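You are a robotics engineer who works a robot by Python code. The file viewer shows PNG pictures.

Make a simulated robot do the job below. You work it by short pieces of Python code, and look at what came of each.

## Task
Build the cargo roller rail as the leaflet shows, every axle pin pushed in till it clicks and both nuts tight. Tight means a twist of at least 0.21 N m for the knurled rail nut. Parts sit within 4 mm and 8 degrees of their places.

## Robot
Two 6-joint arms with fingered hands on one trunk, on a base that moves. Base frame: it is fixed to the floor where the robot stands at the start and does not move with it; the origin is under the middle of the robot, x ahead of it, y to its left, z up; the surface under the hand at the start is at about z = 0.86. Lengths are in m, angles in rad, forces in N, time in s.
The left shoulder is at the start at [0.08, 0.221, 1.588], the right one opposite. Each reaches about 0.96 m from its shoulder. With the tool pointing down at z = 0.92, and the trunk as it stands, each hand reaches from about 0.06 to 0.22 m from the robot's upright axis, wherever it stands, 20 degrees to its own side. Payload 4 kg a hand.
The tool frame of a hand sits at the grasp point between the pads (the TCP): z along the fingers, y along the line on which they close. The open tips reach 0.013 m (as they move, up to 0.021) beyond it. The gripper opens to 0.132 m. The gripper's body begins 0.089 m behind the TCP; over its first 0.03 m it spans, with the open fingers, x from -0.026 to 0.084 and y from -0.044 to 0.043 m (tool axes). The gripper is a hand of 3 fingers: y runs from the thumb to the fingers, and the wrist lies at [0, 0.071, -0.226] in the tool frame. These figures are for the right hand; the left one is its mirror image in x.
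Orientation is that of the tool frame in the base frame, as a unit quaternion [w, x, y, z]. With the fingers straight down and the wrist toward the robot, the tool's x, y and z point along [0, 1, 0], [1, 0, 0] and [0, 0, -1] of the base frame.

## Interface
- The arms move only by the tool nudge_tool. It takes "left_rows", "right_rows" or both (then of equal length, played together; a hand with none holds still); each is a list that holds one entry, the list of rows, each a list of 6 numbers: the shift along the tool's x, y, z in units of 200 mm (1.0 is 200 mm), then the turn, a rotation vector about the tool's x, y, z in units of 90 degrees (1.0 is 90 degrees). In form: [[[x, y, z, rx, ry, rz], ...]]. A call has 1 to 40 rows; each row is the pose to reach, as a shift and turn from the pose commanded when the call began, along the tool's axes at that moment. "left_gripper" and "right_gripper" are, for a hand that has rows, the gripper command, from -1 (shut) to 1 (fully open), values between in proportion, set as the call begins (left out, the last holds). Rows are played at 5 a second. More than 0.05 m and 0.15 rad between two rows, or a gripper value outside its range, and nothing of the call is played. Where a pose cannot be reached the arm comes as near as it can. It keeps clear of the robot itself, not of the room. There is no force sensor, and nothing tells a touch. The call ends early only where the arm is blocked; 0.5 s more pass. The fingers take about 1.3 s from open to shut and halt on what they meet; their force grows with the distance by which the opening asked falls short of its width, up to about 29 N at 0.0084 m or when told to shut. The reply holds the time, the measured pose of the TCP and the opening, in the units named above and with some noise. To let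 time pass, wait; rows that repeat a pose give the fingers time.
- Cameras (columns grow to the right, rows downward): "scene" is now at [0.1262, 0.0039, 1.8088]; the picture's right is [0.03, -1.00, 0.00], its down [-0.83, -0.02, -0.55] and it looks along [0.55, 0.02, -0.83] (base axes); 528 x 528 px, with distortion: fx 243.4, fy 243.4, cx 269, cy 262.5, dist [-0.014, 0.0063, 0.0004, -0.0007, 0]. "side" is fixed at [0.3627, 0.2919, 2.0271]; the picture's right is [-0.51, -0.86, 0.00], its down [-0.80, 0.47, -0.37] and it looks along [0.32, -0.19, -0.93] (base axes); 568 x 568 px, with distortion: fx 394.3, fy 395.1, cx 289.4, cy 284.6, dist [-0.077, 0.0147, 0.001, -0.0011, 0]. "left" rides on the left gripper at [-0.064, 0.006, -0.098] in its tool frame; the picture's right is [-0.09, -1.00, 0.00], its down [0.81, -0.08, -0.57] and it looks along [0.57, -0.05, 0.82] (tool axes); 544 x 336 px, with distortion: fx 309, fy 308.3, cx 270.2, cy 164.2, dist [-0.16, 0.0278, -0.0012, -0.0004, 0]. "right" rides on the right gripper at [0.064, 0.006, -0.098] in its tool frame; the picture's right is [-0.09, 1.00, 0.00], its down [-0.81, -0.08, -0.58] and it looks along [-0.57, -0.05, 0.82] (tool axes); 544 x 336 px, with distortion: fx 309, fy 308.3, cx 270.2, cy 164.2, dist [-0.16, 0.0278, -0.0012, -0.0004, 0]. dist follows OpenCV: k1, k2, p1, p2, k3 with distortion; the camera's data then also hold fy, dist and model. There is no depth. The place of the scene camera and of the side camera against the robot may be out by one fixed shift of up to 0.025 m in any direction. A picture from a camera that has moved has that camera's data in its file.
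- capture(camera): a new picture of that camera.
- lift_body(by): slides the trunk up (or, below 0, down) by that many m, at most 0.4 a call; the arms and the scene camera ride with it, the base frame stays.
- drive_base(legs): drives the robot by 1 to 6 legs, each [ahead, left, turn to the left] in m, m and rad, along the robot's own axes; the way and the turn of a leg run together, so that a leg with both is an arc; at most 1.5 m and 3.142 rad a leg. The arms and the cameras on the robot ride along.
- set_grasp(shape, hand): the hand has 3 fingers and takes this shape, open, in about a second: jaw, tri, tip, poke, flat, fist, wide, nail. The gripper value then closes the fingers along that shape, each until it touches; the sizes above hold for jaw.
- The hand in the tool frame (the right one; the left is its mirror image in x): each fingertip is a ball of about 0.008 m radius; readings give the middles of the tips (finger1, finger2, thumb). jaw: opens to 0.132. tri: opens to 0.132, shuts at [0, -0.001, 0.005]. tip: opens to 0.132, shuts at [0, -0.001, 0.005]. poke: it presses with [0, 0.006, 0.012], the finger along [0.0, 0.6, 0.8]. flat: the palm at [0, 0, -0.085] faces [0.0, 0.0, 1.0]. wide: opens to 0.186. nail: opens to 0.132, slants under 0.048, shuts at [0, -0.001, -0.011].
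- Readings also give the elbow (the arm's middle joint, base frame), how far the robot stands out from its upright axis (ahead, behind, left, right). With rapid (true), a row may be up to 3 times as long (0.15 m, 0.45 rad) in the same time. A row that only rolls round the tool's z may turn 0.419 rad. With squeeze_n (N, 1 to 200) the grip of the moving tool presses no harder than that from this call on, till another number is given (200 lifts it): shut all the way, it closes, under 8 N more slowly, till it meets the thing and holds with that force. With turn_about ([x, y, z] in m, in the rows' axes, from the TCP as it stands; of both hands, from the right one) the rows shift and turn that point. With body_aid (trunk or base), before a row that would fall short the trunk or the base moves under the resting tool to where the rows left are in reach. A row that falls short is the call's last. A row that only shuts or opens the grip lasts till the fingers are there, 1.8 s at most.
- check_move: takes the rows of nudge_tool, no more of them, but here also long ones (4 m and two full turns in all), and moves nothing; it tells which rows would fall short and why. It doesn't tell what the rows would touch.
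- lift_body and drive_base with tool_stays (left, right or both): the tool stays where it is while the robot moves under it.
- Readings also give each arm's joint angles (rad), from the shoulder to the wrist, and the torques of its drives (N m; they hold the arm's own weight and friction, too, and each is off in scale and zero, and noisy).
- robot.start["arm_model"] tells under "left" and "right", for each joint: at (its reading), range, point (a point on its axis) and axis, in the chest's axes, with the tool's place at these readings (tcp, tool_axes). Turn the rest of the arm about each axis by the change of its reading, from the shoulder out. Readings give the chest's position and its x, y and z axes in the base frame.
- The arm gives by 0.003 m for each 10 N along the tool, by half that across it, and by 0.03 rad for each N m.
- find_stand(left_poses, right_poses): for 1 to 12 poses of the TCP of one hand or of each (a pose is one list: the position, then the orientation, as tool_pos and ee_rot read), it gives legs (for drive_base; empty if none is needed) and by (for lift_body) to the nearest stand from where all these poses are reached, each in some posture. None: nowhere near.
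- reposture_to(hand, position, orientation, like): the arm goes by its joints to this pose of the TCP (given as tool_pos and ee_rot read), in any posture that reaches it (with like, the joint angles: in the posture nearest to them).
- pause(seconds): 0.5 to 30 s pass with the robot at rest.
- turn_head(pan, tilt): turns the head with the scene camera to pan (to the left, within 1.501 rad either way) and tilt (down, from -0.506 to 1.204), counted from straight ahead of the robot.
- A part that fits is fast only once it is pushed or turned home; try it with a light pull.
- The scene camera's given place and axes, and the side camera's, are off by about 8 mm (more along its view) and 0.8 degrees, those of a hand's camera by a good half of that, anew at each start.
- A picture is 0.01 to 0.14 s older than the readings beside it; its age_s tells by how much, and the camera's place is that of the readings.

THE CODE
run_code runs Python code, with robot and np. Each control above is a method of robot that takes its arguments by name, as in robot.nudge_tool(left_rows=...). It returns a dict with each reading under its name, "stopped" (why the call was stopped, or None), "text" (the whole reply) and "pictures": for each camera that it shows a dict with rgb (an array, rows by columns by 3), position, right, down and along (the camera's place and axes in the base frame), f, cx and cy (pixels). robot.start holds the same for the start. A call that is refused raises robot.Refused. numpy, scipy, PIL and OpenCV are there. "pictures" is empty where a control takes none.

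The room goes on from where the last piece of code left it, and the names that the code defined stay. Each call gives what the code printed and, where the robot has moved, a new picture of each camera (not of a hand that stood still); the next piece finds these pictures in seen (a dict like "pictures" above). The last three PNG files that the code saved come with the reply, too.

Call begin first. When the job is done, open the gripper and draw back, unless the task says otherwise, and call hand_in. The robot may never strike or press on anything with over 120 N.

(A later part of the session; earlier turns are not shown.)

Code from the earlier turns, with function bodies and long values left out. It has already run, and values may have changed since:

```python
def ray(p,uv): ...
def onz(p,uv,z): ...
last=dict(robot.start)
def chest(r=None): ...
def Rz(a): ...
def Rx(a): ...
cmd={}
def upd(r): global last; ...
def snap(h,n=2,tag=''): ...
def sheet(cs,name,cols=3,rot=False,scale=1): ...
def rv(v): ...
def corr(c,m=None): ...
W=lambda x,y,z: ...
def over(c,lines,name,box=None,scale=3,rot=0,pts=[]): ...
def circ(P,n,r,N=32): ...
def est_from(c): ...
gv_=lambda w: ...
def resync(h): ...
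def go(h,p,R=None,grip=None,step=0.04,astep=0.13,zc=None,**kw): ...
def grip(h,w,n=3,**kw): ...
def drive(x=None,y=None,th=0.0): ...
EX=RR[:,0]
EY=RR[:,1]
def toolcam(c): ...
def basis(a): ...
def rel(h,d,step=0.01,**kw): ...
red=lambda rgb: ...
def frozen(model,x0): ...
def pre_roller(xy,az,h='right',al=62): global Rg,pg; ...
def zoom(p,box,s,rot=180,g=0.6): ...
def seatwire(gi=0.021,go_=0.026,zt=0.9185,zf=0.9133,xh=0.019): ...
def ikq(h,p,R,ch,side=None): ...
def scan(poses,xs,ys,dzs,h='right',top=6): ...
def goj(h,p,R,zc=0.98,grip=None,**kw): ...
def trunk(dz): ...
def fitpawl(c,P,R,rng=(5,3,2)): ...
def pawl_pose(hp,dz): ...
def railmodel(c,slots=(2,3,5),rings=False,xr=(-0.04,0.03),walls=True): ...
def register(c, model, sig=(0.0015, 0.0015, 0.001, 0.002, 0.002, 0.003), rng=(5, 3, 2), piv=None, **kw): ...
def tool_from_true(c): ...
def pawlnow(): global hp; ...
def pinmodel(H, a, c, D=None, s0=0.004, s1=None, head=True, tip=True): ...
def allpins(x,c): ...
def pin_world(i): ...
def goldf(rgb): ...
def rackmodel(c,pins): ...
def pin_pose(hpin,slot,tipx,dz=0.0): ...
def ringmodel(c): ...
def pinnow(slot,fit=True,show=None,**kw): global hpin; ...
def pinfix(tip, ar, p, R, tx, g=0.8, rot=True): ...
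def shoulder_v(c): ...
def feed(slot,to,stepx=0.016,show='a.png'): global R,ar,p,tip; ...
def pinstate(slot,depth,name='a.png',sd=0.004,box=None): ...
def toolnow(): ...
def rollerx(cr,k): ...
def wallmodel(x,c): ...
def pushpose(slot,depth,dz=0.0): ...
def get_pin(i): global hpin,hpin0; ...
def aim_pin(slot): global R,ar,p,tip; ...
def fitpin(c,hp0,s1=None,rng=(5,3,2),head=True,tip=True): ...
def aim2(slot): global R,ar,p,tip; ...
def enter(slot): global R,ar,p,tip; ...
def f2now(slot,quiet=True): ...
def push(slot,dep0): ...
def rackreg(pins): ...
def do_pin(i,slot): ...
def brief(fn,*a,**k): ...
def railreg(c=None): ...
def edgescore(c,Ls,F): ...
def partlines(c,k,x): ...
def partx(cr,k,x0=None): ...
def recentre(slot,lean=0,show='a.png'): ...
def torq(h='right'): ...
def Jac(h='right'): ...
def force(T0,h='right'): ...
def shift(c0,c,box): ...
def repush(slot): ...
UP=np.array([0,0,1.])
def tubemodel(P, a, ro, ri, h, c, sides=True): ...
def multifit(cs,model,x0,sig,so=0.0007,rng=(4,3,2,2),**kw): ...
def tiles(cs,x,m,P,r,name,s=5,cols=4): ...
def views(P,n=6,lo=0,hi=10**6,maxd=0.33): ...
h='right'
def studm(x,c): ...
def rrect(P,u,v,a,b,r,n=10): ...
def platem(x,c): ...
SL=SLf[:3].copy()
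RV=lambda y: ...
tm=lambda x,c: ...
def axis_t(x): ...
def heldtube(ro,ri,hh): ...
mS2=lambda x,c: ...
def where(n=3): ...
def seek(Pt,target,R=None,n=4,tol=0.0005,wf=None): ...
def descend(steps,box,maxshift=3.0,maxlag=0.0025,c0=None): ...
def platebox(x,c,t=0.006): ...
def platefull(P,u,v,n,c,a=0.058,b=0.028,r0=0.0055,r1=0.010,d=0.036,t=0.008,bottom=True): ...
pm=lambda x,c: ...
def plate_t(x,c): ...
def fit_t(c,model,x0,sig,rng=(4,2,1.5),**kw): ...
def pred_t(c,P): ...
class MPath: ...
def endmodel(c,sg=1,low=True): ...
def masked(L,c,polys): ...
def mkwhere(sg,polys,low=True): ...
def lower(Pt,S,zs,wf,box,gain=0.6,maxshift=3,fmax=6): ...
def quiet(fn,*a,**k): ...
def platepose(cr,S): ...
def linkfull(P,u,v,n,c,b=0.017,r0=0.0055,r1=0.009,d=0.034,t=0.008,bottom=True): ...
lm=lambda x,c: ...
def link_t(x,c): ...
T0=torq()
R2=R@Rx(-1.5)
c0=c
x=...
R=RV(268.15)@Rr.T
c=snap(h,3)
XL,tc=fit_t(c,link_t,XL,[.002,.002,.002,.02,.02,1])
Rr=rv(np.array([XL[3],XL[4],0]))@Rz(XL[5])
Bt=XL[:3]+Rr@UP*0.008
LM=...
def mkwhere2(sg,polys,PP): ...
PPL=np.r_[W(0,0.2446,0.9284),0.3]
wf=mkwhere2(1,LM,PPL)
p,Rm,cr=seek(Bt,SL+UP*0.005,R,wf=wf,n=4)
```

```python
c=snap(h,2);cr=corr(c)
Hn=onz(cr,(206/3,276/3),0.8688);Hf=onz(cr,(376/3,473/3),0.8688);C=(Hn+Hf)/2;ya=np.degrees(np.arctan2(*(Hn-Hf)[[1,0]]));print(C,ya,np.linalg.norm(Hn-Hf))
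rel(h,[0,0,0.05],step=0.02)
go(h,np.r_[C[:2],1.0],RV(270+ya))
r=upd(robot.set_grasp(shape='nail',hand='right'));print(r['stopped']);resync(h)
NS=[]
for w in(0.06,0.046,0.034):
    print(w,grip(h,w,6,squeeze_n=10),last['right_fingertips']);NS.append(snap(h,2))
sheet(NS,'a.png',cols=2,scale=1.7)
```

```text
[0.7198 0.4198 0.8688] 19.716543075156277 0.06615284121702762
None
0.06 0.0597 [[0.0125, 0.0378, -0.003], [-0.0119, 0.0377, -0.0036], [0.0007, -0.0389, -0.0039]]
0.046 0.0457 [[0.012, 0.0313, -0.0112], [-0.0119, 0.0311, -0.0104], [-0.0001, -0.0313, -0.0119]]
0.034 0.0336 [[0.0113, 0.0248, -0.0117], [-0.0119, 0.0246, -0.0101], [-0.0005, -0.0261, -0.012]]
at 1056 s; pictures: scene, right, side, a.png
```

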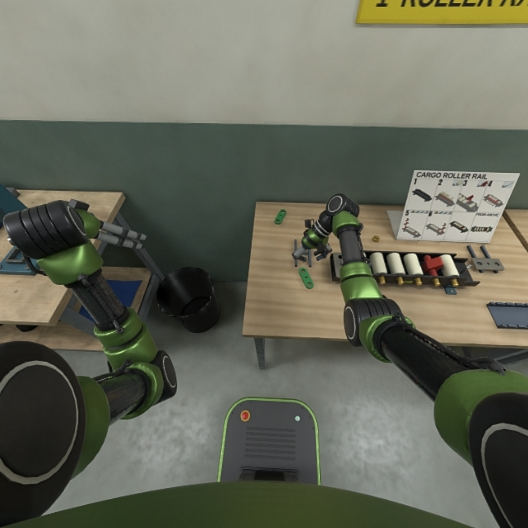

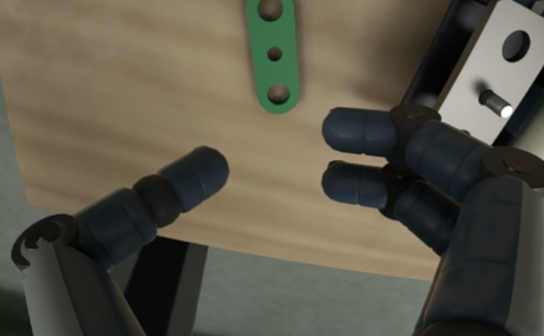

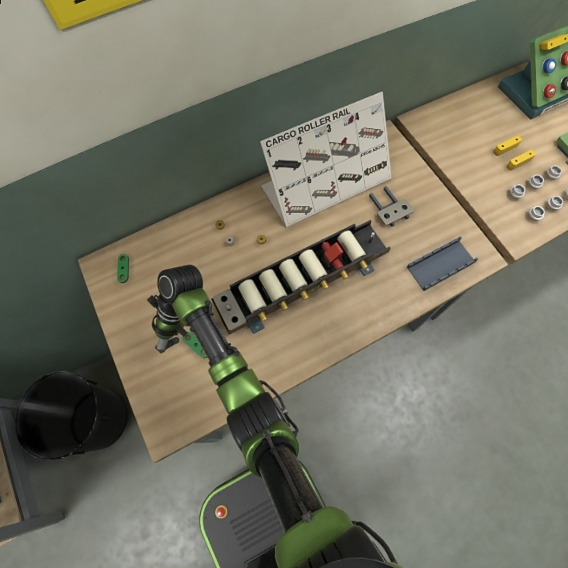

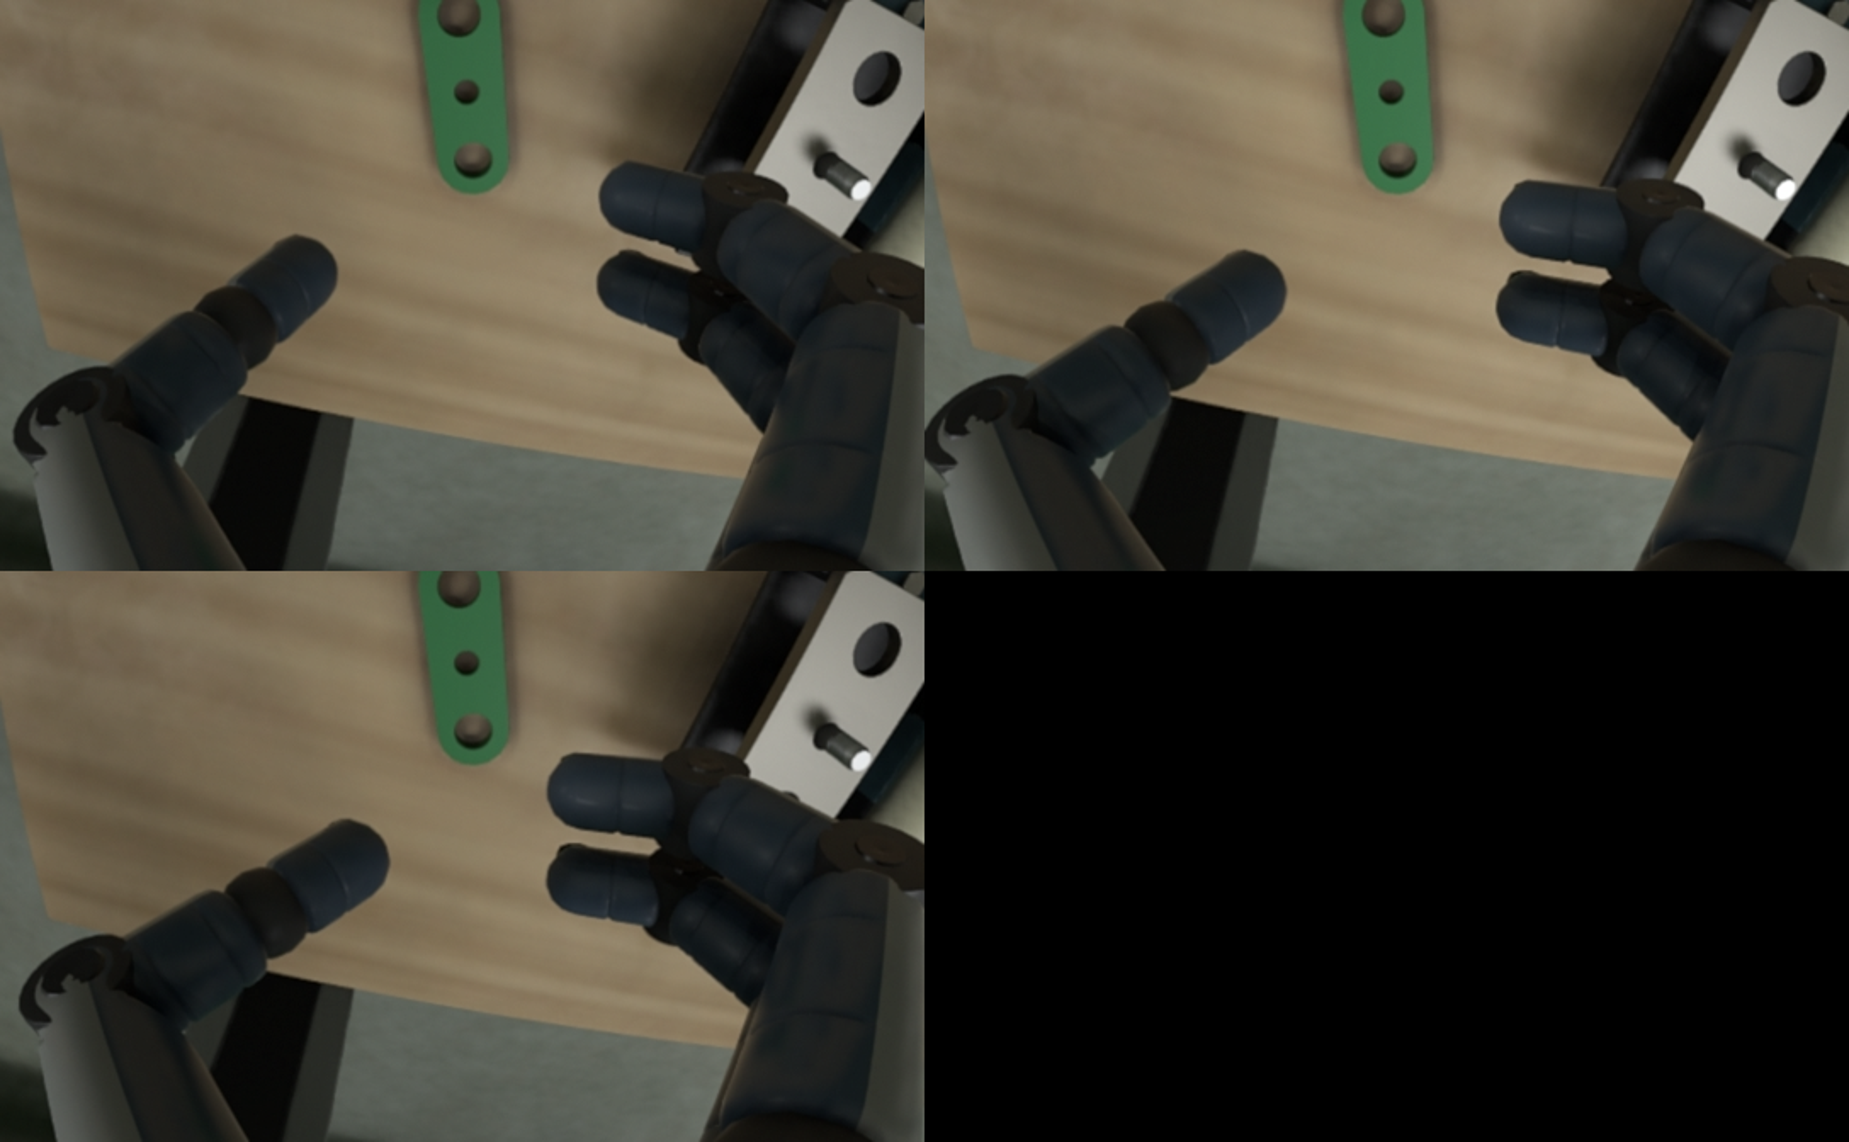

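```python
tc=toolcam(NS[2])
for nm,uv,xx in[('thumb knuckle',(270/1.7,(912-571)/1.7),0.0),('thumb mid',(75/1.7,(975-571)/1.7),0.011),('f1 knuckle',(705/1.7,(768-571)/1.7),0.021),('f1 mid',(880/1.7,(853-571)/1.7),0.023)]:
    d=ray(tc,uv);s=(xx-tc['position'][0])/d[0];print(nm,np.round(tc['position']+s*d,4))
R=RV(270+ya);P=np.r_[C[:2],0.8688]
go(h,P+[0,0,0.05],R,grip=gv_(0.045),step=0.03)
go(h,P+[0,0,0.0],R,step=0.015);upd(robot.pause(seconds=0.7));c=snap(h,3)
x,tc=fit_t(c,link_t,np.r_[pred_t(c,P),0,0,0],[.002,.002,.002,.005,.005,1],rng=(6,4,2,1.5));print(np.round(x,4),pred_t(c,P),last['right_fingertips'])
over(tc,link_t(x,tc),'a.png',None,3)
```

```text
thumb knuckle [ 0.     -0.039  -0.0281]
thumb mid [ 0.011  -0.0619 -0.054 ]
f1 knuckle [ 0.021   0.0441 -0.0234]
f1 mid [ 0.023   0.0568 -0.0541]
fit n 157 med px 0.24 inl 0.90
[-0.0002  0.0002 -0.0012  0.0008  0.0034 -0.0323] [-0.0006 -0.0006  0.0015] [[0.012, 0.0308, -0.0103], [-0.0124, 0.0308, -0.01], [-0.0001, -0.0323, -0.0114]]
at 1060 s; pictures: scene, right, side, a.png
```

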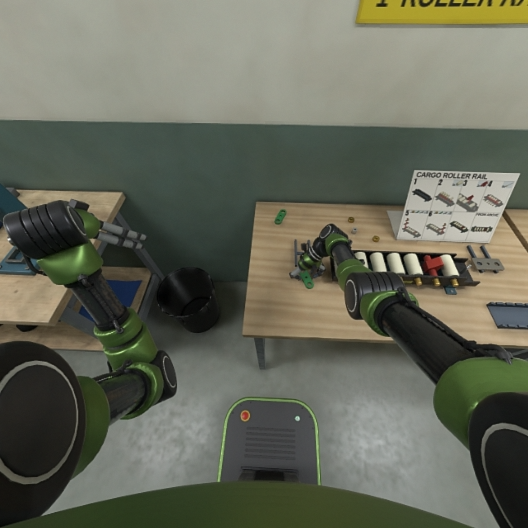

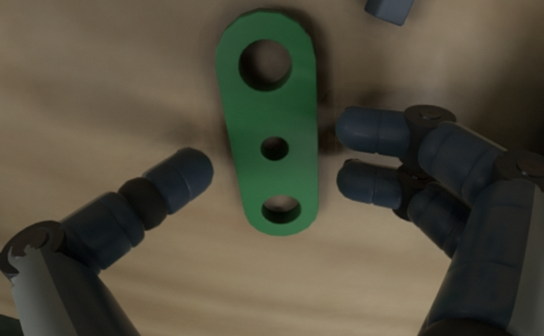

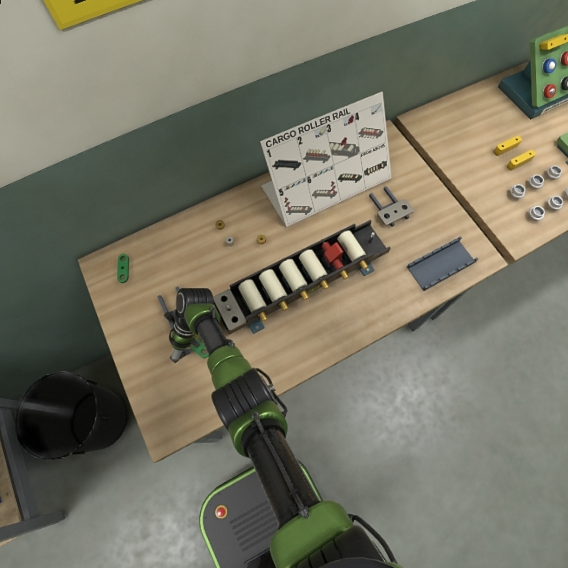

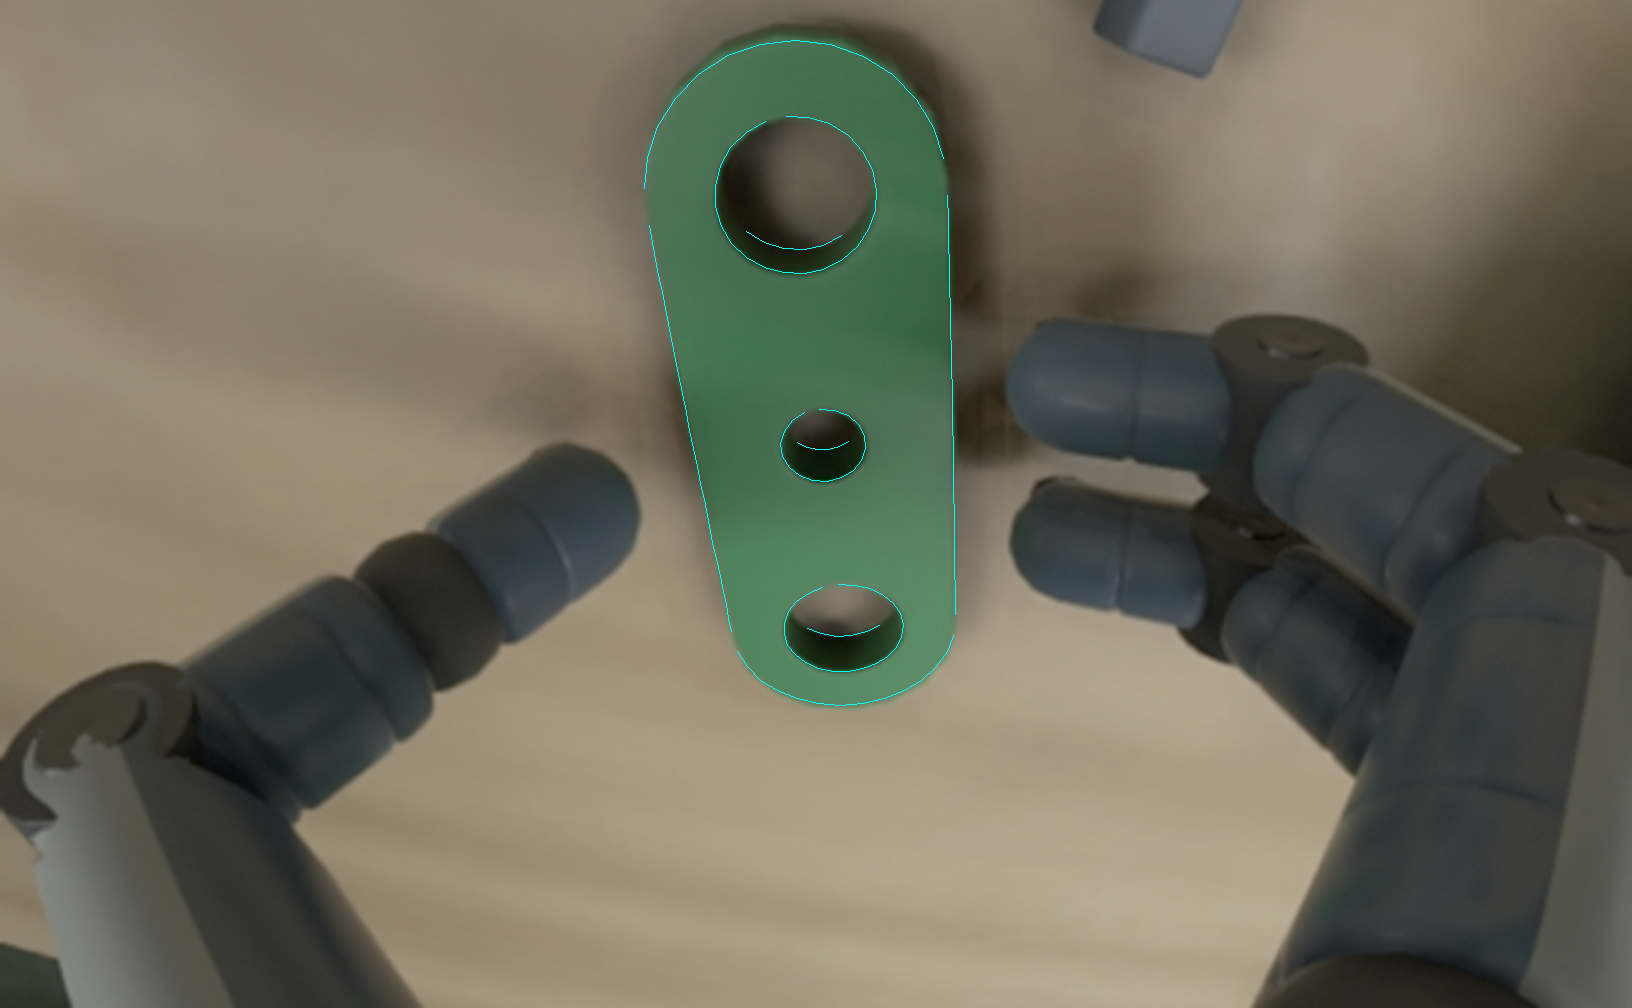

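```python
T0=torq();rel(h,[0,0,-0.005],step=0.003)
zz=-0.006
for i in range(9):
    c=snap(h,2);x,tc=fit_t(c,link_t,np.r_[0,0,zz,0,0,0],[.002,.002,.002,.005,.005,1],verbose=False);F=force(T0);zz=x[2]-0.0005
    print(np.round(x,4),np.round(F,1),np.array(last['right_fingertips'])[:,2],'z %.4f'%est_from(c)[0][2])
    if F[2]<-5.0: break
    rel(h,[0,0,-0.001])
print(grip(h,0.0,6,squeeze_n=5),last['right_fingertips'],force(T0))
c=snap(h,2);x,tc=fit_t(c,link_t,x,[.002,.002,.002,.03,.02,2]);print(np.round(x,4))
rel(h,[0,0,0.010],step=0.005);upd(robot.pause(seconds=0.5))
c=snap(h,3);x,tc=fit_t(c,link_t,x,[.002,.002,.002,.06,.05,2]);print(np.round(x,4),last['right_fingertips'],last['right_grip_width'])
over(tc,link_t(x,tc),'a.png',None,3)
```

```text
[-0.0006  0.0003 -0.0061  0.0006  0.0023 -0.0447] [-0.3 -0.6  0.2] [-0.0103 -0.01   -0.0114] z 0.8632
[-0.0004  0.0004 -0.0071  0.0008  0.0044 -0.0507] [ 0.5  0.6 -1.1] [-0.0103 -0.01   -0.0114] z 0.8634
[-0.0007  0.0005 -0.0085  0.0007  0.0024 -0.062 ] [ 0.2 -0.4  0.2] [-0.0103 -0.01   -0.0114] z 0.8620
Traceback (most recent call last):
  File "code129", line 8, in <module>
    rel(h,[0,0,-0.001])
    ~~~^^^^^^^^^^^^^^^^
  File "code29", line 9, in rel
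    def rel(h,d,step=0.01,**kw): go(h,cmd[h][0]+np.array(d,float),step=step,**kw)
                                 ~~^^^^^^^^^^^^^^^^^^^^^^^^^^^^^^^^^^^^^^^^^^^^^^
  File "code23", line 8, in go
    if me>0.002: raise Exception('not feasible %.4f %s'%(me,q))
                 ^^^^^^^^^^^^^^^^^^^^^^^^^^^^^^^^^^^^^^^^^^^^^^
Exception: not feasible 0.0024 [-0.0621  0.7993  0.      0.247   0.6745 -1.355   0.9991]
at 1063 s; pictures: scene, right, side
```

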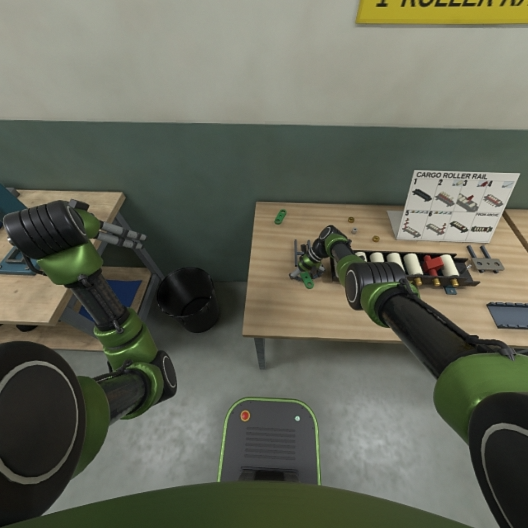

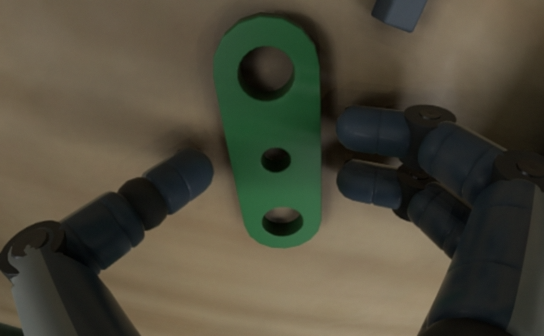

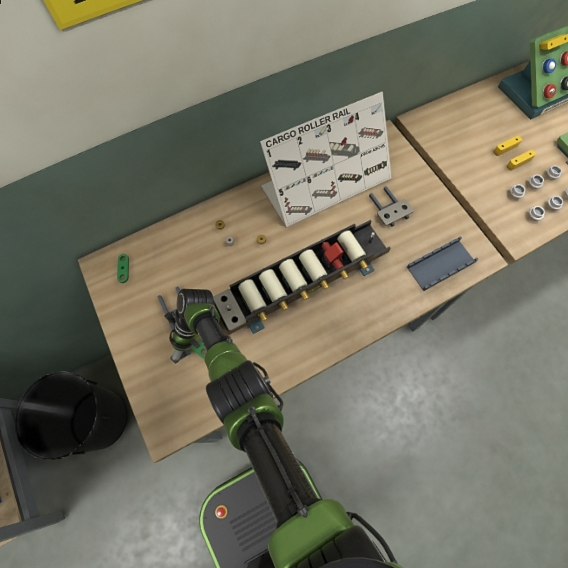

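```python
rel(h,[0,0,0.03],step=0.01)
scan([(P+[0,0,-0.015],RV(270+ya)),(P+[0,0,0.1],RV(270+ya)),(SL+[0,0,0.03],RV(268)),(SL+[0,0,-0.03],RV(268))],[0.12,0.15,0.18],[0.45,0.5,0.56],[-0.03,-0.06,-0.1])
```

```text
(np.float64(0.34), 0.18, 0.45, -0.03, 'elbow z 1.21', [-0.25, 0.45, 0.0, 0.75, 0.71, -1.35, 1.26])
(np.float64(0.3), 0.15, 0.45, -0.06, 'elbow z 1.19', [-0.24, 0.52, 0.0, 0.73, 0.71, -1.4, 1.29])
(np.float64(0.28), 0.15, 0.5, -0.03, 'elbow z 1.23', [-0.14, 0.55, 0.0, 0.58, 0.7, -1.36, 1.14])
(np.float64(0.27), 0.18, 0.45, -0.06, 'elbow z 1.18', [-0.25, 0.4, 0.0, 0.93, 0.7, -1.45, 1.35])
(np.float64(0.27), 0.18, 0.5, -0.03, 'elbow z 1.21', [-0.15, 0.41, 0.0, 0.82, 0.69, -1.43, 1.21])
(np.float64(0.24), 0.12, 0.45, -0.1, 'elbow z 1.17', [-0.22, 0.58, 0.0, 0.75, 0.7, -1.47, 1.33])
at 1065 s; pictures: scene, right, side
```

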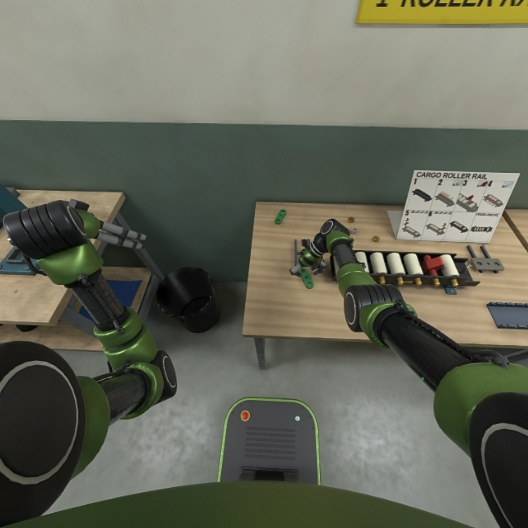

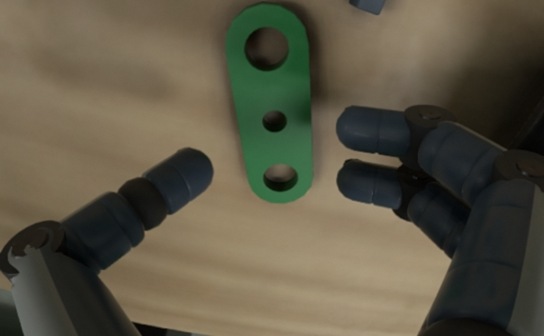

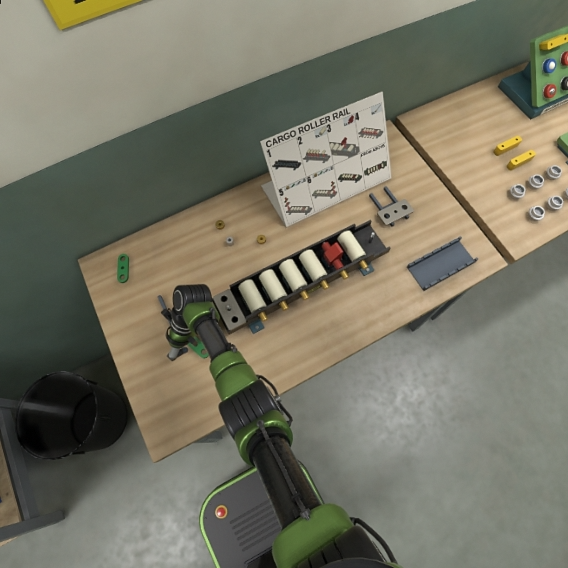

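```python
go(h,np.r_[cmd[h][0][:2],1.02],R)
drive(0.15,0.45)
go(h,np.r_[P[:2],1.02],R);go(h,P+[0,0,0.02],R,step=0.03)
def align_t(model,Pw,want,x0=None,sig=(.002,.002,.002,.005,.005,1),yawfix=True):
    upd(robot.pause(seconds=0.6));c=snap(h,3)
    x,tc=fit_t(c,model,np.r_[pred_t(c,Pw),0,0,0] if x0 is None else x0,list(sig),rng=(6,4,2,1.5));print(np.round(x,4))
    Rn=cmd[h][1]@Rz(x[5]) if yawfix else cmd[h][1]
    go(h,cmd[h][0]+cmd[h][1]@(x[:3]-np.array(want)),Rn,step=0.006);return x
align_t(link_t,P,[0,0,0.0]);align_t(link_t,P,[0,0,-0.007])
def touchdown(model,zz,fz=5.0,n=9):
    upd(robot.pause(seconds=0.5));T0=torq()
    for i in range(n):
        c=snap(h,2);x,tc=fit_t(c,model,np.r_[0,0,zz,0,0,0],[.002,.002,.002,.005,.005,1],verbose=False);F=force(T0);zz=x[2]-0.0005
        print(np.round(x,4),np.round(F,1),np.array(last['right_fingertips'])[:,2],'z %.4f'%est_from(c)[0][2])
        if F[2]<-fz: break
        rel(h,[0,0,-0.001])
    return x,T0
x,T0=touchdown(link_t,-0.007)
print(grip(h,0.0,6,squeeze_n=5),last['right_fingertips'],force(T0))
c=snap(h,2);x,tc=fit_t(c,link_t,x,[.002,.002,.002,.03,.02,2]);print(np.round(x,4))
rel(h,[0,0,0.010],step=0.005);upd(robot.pause(seconds=0.5))
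c=snap(h,3);x,tc=fit_t(c,link_t,x,[.002,.002,.002,.06,.05,2]);print(np.round(x,4),last['right_fingertips'],last['right_grip_width'])
over(tc,link_t(x,tc),'a.png',None,3)
```

```text
drive None [0.1504, 0.4445, -0.027] [0.1518, 0.4494, 1.5275]
fit n 161 med px 0.25 inl 0.84
[-0.0005  0.0005  0.0201 -0.001   0.0027 -0.0953]
fit n 160 med px 0.24 inl 0.89
[ 0.0001  0.0009 -0.0009  0.0006  0.0031 -0.0974]
[ 0.0001  0.0012 -0.0081  0.0004  0.0029 -0.1074] [0. 0. 0.] [-0.0103 -0.01   -0.0114] z 0.8620
[ 0.0002  0.0011 -0.0088  0.0007  0.0039 -0.068 ] [ 0.4  0.3 -0.7] [-0.0103 -0.01   -0.0114] z 0.8619
[ 0.0001  0.0007 -0.0097  0.0004  0.0033 -0.0493] [ 0.6  0.1 -0.8] [-0.0103 -0.01   -0.0114] z 0.8602
[-0.0001  0.0005 -0.0101  0.0002  0.0027 -0.0545] [-0.  -0.  -0.1] [-0.0103 -0.01   -0.0114] z 0.8601
[-0.0003  0.0003 -0.011   0.0006  0.003  -0.1166] [ 0.4  1.3 -2.3] [-0.0103 -0.01   -0.0126] z 0.8586
[-0.0003  0.0008 -0.0114  0.0004  0.0019 -0.059 ] [-1.1 -0.2 -1.9] [-0.0103 -0.01   -0.0126] z 0.8586
[-0.0001  0.0007 -0.0112  0.0004  0.0023 -0.122 ] [-1.  -1.2 -4.3] [-0.0103 -0.01   -0.0125] z 0.8587
[-0.0002  0.0004 -0.0111 -0.0013  0.0006 -0.1597] [-0.2 -0.4 -7.1] [-0.0103 -0.01   -0.0114] z 0.8590
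0.0324 [[0.0127, 0.0218, -0.0117], [-0.0117, 0.0228, -0.011], [0.0006, -0.0254, -0.0134]] [ 0.8057 -2.0559 -5.685 ]
fit n 151 med px 0.24 inl 0.83
[-0.0001 -0.0011 -0.0123 -0.0057  0.002  -0.8974]
fit n 149 med px 0.21 inl 0.86
[-0.0001 -0.001  -0.0119 -0.0324  0.0012 -1.0958] [[0.0127, 0.0218, -0.0117], [-0.0117, 0.0228, -0.011], [-0.0002, -0.0246, -0.0129]] 0.0312
at 1082 s; pictures: scene, right, left, side, a.png
```

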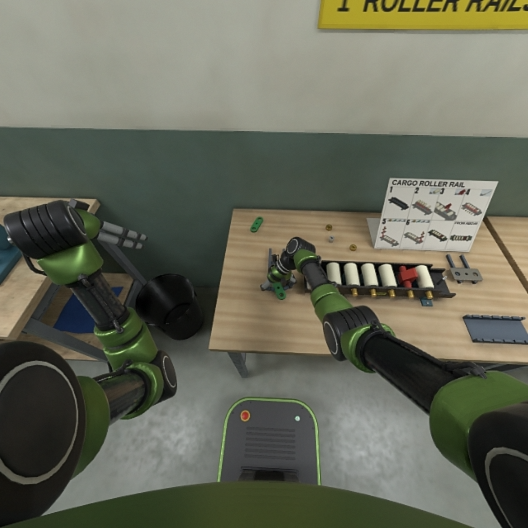

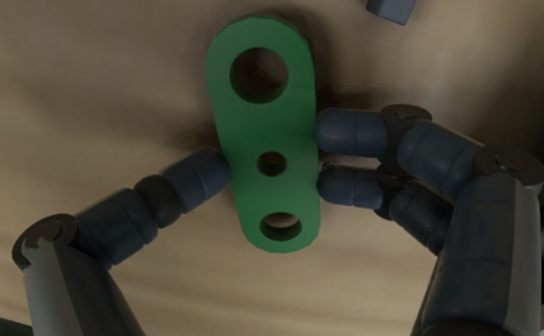

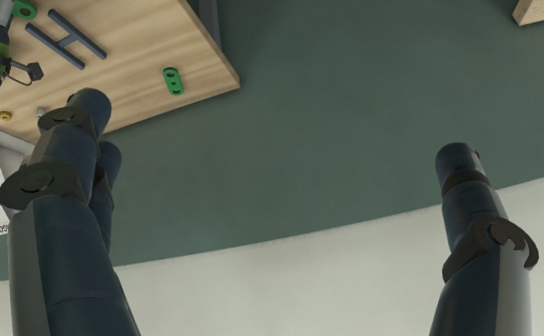

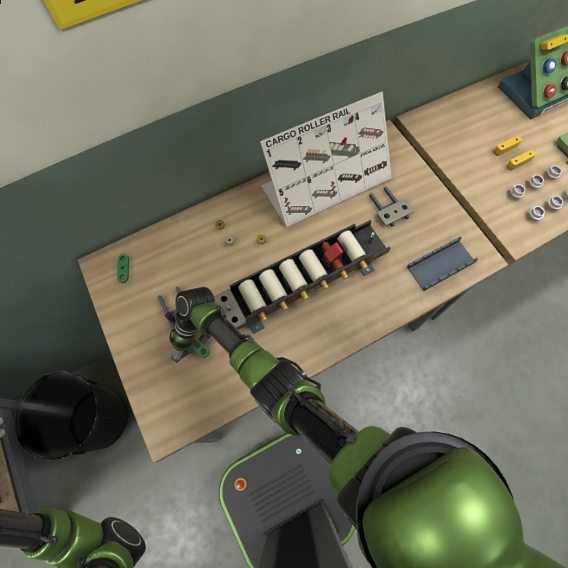

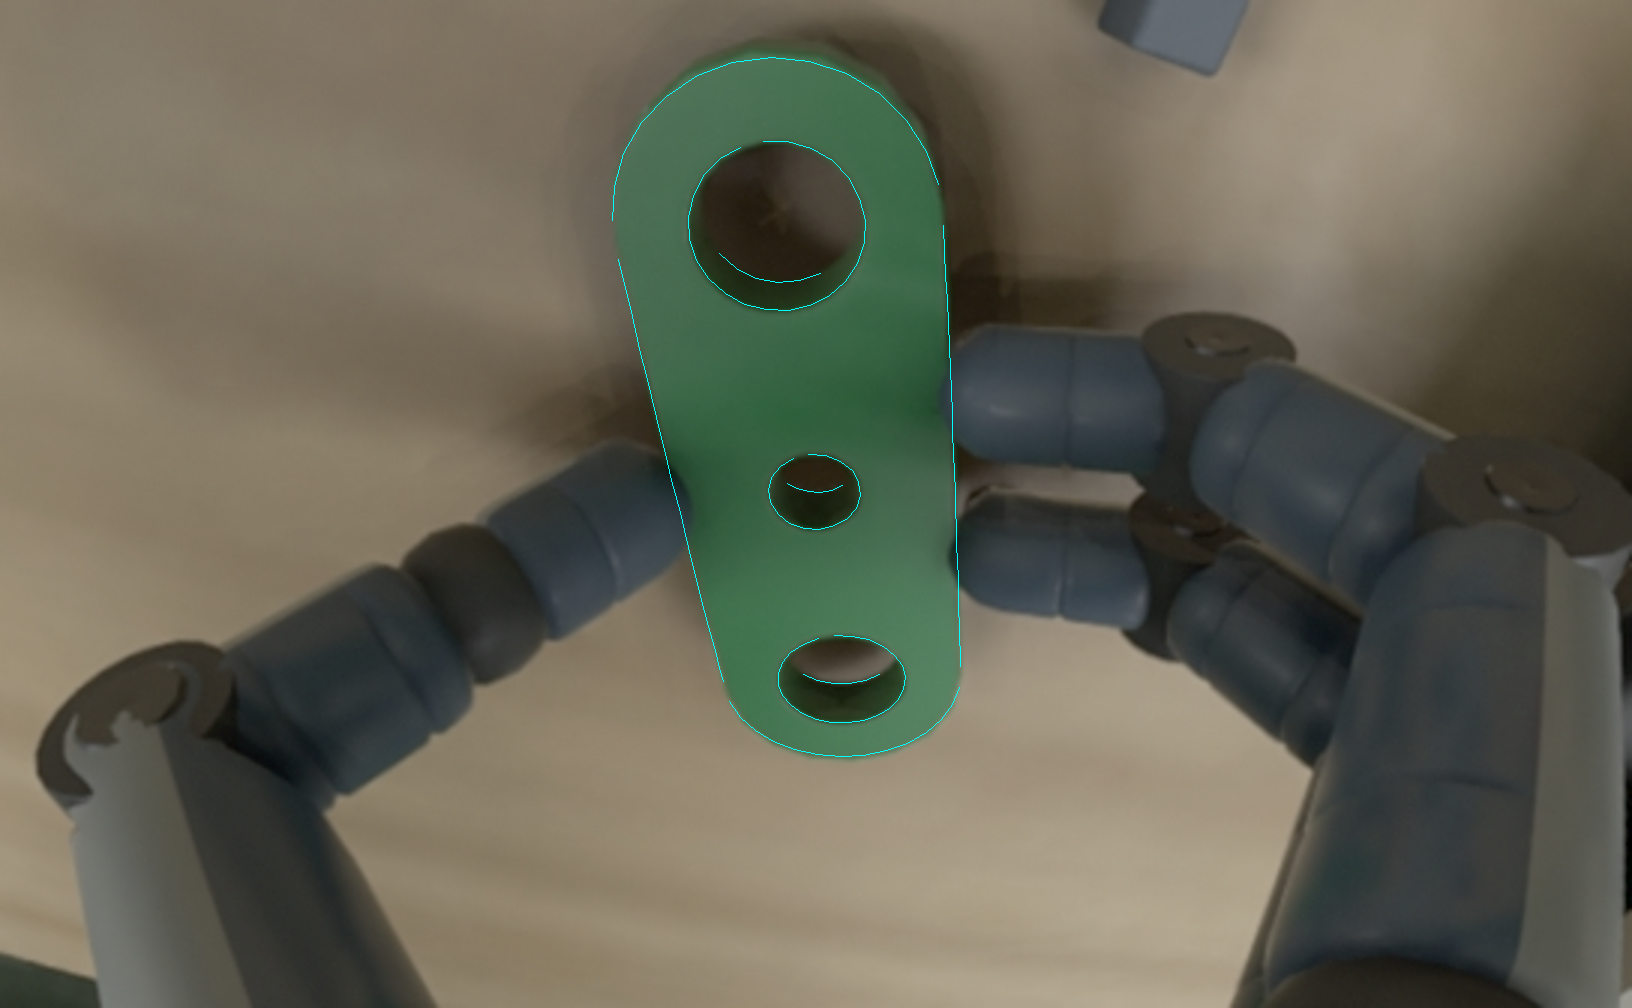

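```python
def chk_link(x,tag=''):
    c=snap(h,2);x,tc=fit_t(c,link_t,x,[.002,.002,.002,.06,.05,2],verbose=False);print(tag,np.round(x,4),np.round(np.array(last['right_fingertips'])[:,1:]*1000,1).tolist(),last['right_grip_width']);return x
p0=cmd[h][0].copy();R0=cmd[h][1].copy()
for k in range(3):
    go(h,p0+[-0.06,0.03,0],R0@Rz(12),step=0.02);x=chk_link(x,'a')
    go(h,p0,R0,step=0.02);x=chk_link(x,'b')
```

```text
a [-0.0001 -0.001  -0.0117 -0.0398  0.001  -1.1059] [[21.8, -11.7], [22.8, -11.0], [-24.6, -12.9]] 0.0312
b [-0.0002 -0.001  -0.0116 -0.0389  0.0005 -1.1508] [[21.8, -11.7], [22.8, -11.0], [-24.6, -12.9]] 0.0311
a [-0.0001 -0.001  -0.0116 -0.0395  0.0019 -1.1268] [[21.8, -11.7], [22.8, -11.0], [-24.6, -12.9]] 0.0311
b [-0.0001 -0.001  -0.0115 -0.0444  0.0013 -1.1655] [[21.8, -11.7], [22.8, -11.0], [-24.6, -12.9]] 0.0311
a [-0.     -0.0011 -0.0114 -0.0489  0.0032 -1.1369] [[21.8, -11.7], [22.8, -11.0], [-24.6, -12.9]] 0.0311
b [-0.0007 -0.0012 -0.0115 -0.0191  0.0152 -1.8938] [[19.4, -11.2], [18.2, -12.2], [-21.8, -11.9]] 0.0258
at 1091 s; pictures: scene, right, side
```

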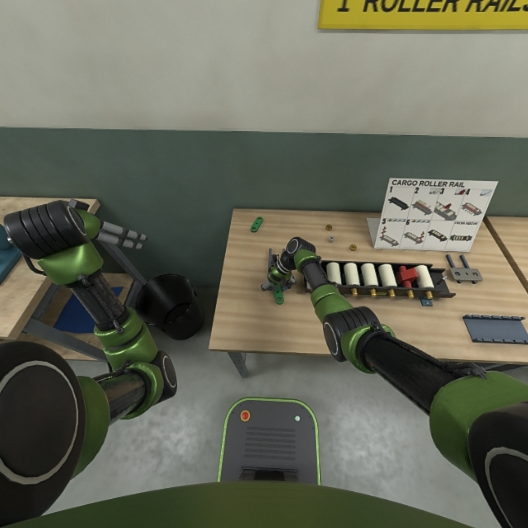

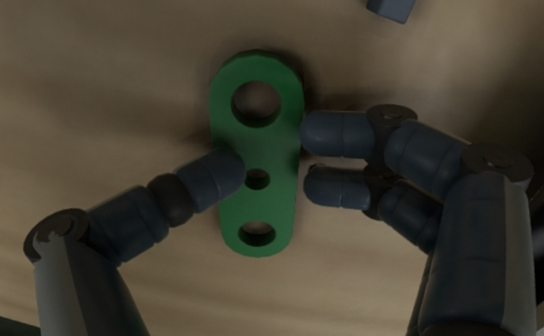

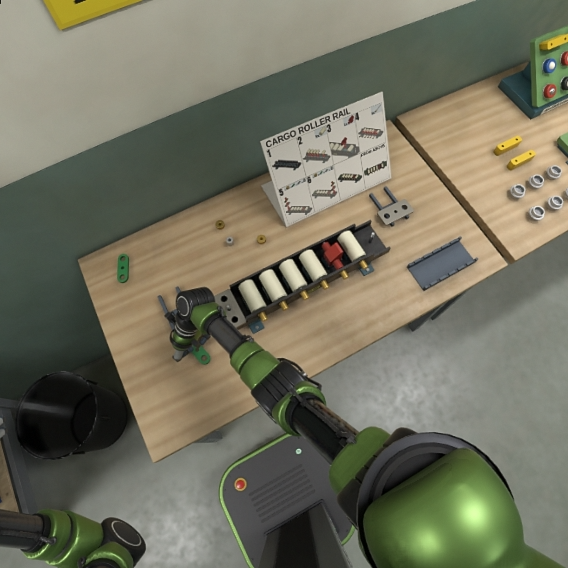

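```python
grip(h,0.046,2);rel(h,[0,0,0.03],step=0.015)
go(h,[0.78,0.44,0.97],RV(275),grip=1.0);upd(robot.pause(seconds=0.5));B1=snap(h,3)
go(h,[0.78,0.44,0.97],RV(230));upd(robot.pause(seconds=0.5));B2=snap(h,3)
sheet([B1,B2],'a.png',cols=1,scale=2.5)
```

```text
at 1098 s; pictures: scene, right, side, a.png
```

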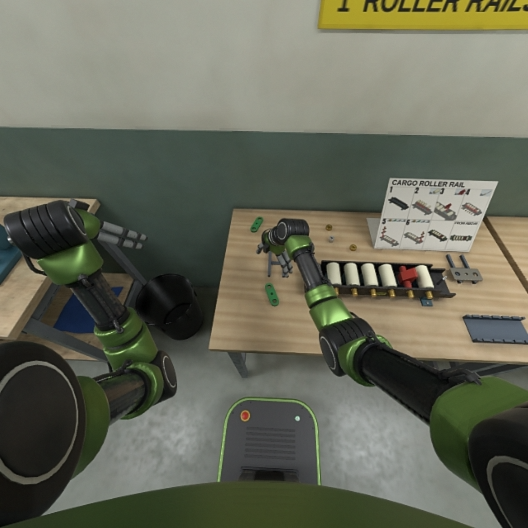

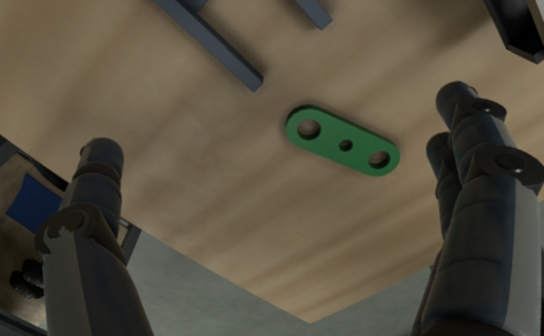

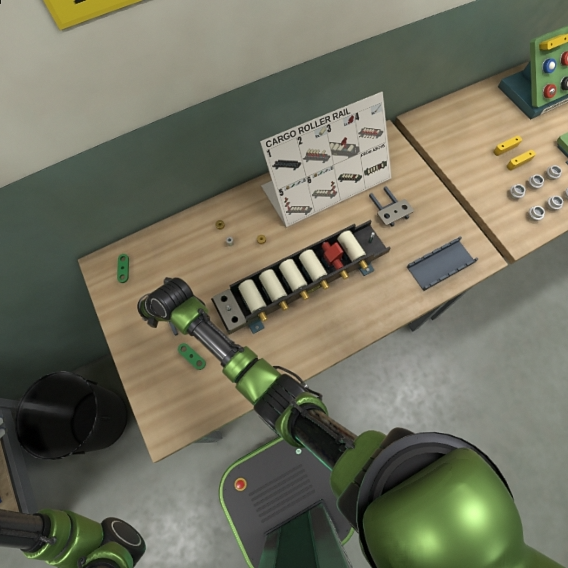

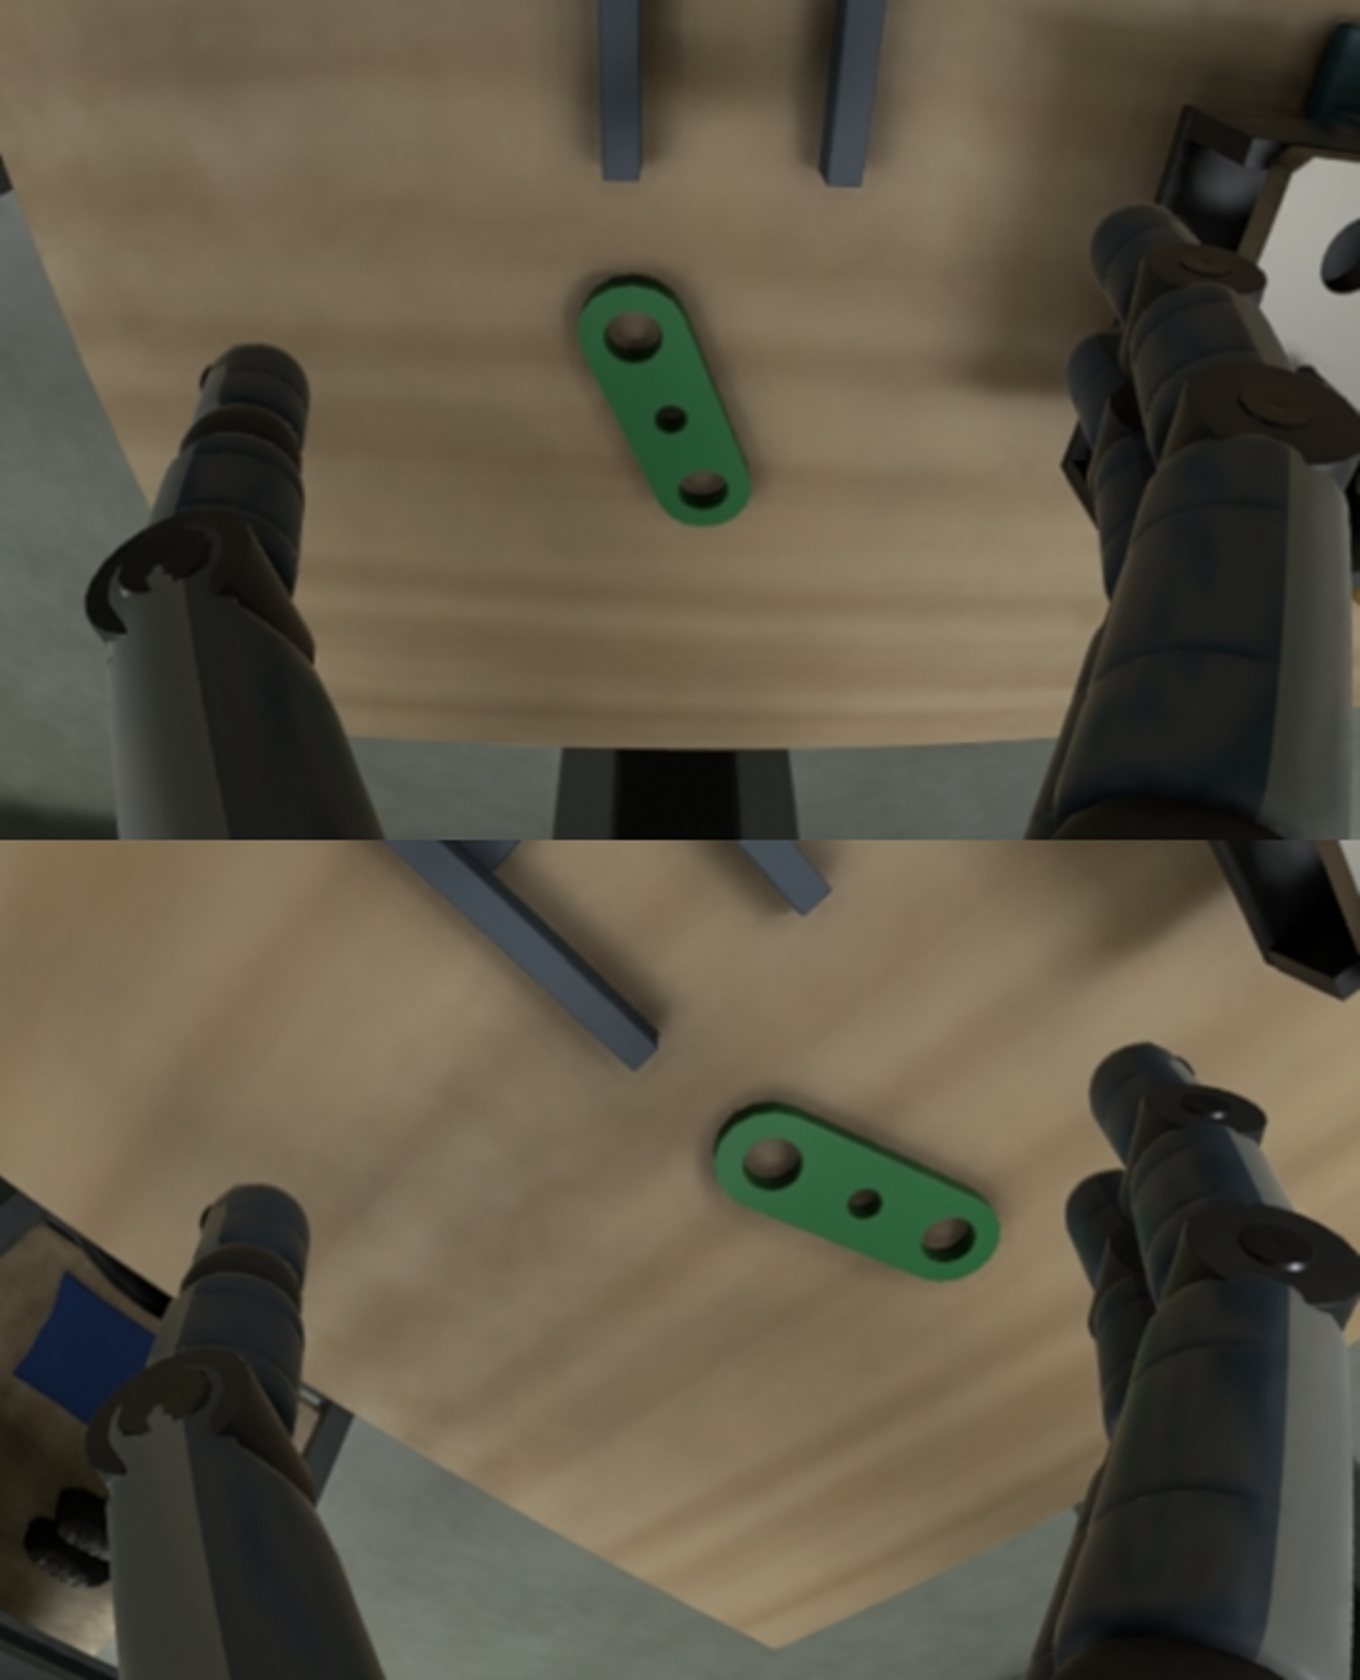

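```python
c1,c2=corr(B1),corr(B2);ZB=0.8747
for uv in[(604,180),(640,180),(600,2),(637,2),(829,185),(862,185)]: print(np.round(onz(c1,(uv[0]/2.5,uv[1]/2.5),ZB),4))
for uv in[(635,1070),(657,1047),(386,841),(805,915),(830,890)]: print(np.round(onz(c2,(uv[0]/2.5,(uv[1]-840)/2.5),ZB),4))
print('cross',np.round(onz(c2,(497/2.5,33/2.5),0.866),4))
Hn=onz(c1,(633/2.5,335/2.5),0.8695);Hf=onz(c1,(703/2.5,489/2.5),0.8695);C=(Hn+Hf)/2;ya=np.degrees(np.arctan2(*(Hn-Hf)[[1,0]]));print(C,ya,np.linalg.norm(Hn-Hf))
P=np.r_[C[:2],0.8695]
for p_,y_ in[(P-UP*0.014,270+ya),(np.array([0.805,0.457,0.868]),268),(np.array([0.805,0.457,0.90]),268),(SL-UP*0.02,268)]:
    q=ikq(h,p_,RV(y_),chest());print(None if q is None else np.round(q,2))
```

```text
[0.7783 0.4632 0.8747]
[0.7781 0.4536 0.8747]
[0.8234 0.4618 0.8747]
[0.8232 0.4528 0.8747]
[0.7764 0.4027 0.8747]
[0.7765 0.3937 0.8747]
[0.7768 0.4623 0.8747]
[0.777  0.4532 0.8747]
[0.8628 0.4597 0.8747]
[0.7748 0.4015 0.8747]
[0.7751 0.3929 0.8747]
cross [0.8377 0.4495 0.866 ]
[0.6963 0.4468 0.8695] 19.361612209917855 0.0663821292391393
[-0.34  0.47  0.    0.84  0.71 -1.39  1.37]
None
None
[-0.01  0.4   0.    1.16  0.7  -1.56  1.58]
at 1098 s; pictures: none, as the robot has not moved
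```

```python
BAR=np.array([0.8045,0.4571,ZB])
scan([(P+[0,0,-0.015],RV(270+ya)),(BAR+[0,0,-0.006],RV(268)),(BAR+[0,0,0.1],RV(268)),(SL+[0,0,0.03],RV(268)),(SL+[0,0,-0.03],RV(268))],[0.16,0.18,0.2],[0.45,0.5,0.55,0.6],[-0.06,-0.1,-0.13])
```

```text
(np.float64(0.28), 0.2, 0.45, -0.06, 'elbow z 1.17', [-0.33, 0.28, 0.0, 1.12, 0.71, -1.44, 1.45])
(np.float64(0.23), 0.16, 0.45, -0.1, 'elbow z 1.15', [-0.3, 0.37, 0.0, 1.1, 0.7, -1.52, 1.48])
(np.float64(0.23), 0.18, 0.5, -0.06, 'elbow z 1.18', [-0.22, 0.29, 0.0, 1.09, 0.69, -1.51, 1.36])
(np.float64(0.21), 0.18, 0.45, -0.1, 'elbow z 1.14', [-0.32, 0.31, 0.0, 1.19, 0.7, -1.53, 1.51])
(np.float64(0.21), 0.2, 0.5, -0.06, 'elbow z 1.17', [-0.23, 0.23, 0.0, 1.18, 0.69, -1.52, 1.38])
(np.float64(0.19), 0.2, 0.45, -0.1, 'elbow z 1.13', [-0.33, 0.25, 0.0, 1.27, 0.7, -1.54, 1.54])
at 1098 s; pictures: none, as the robot has not moved
```

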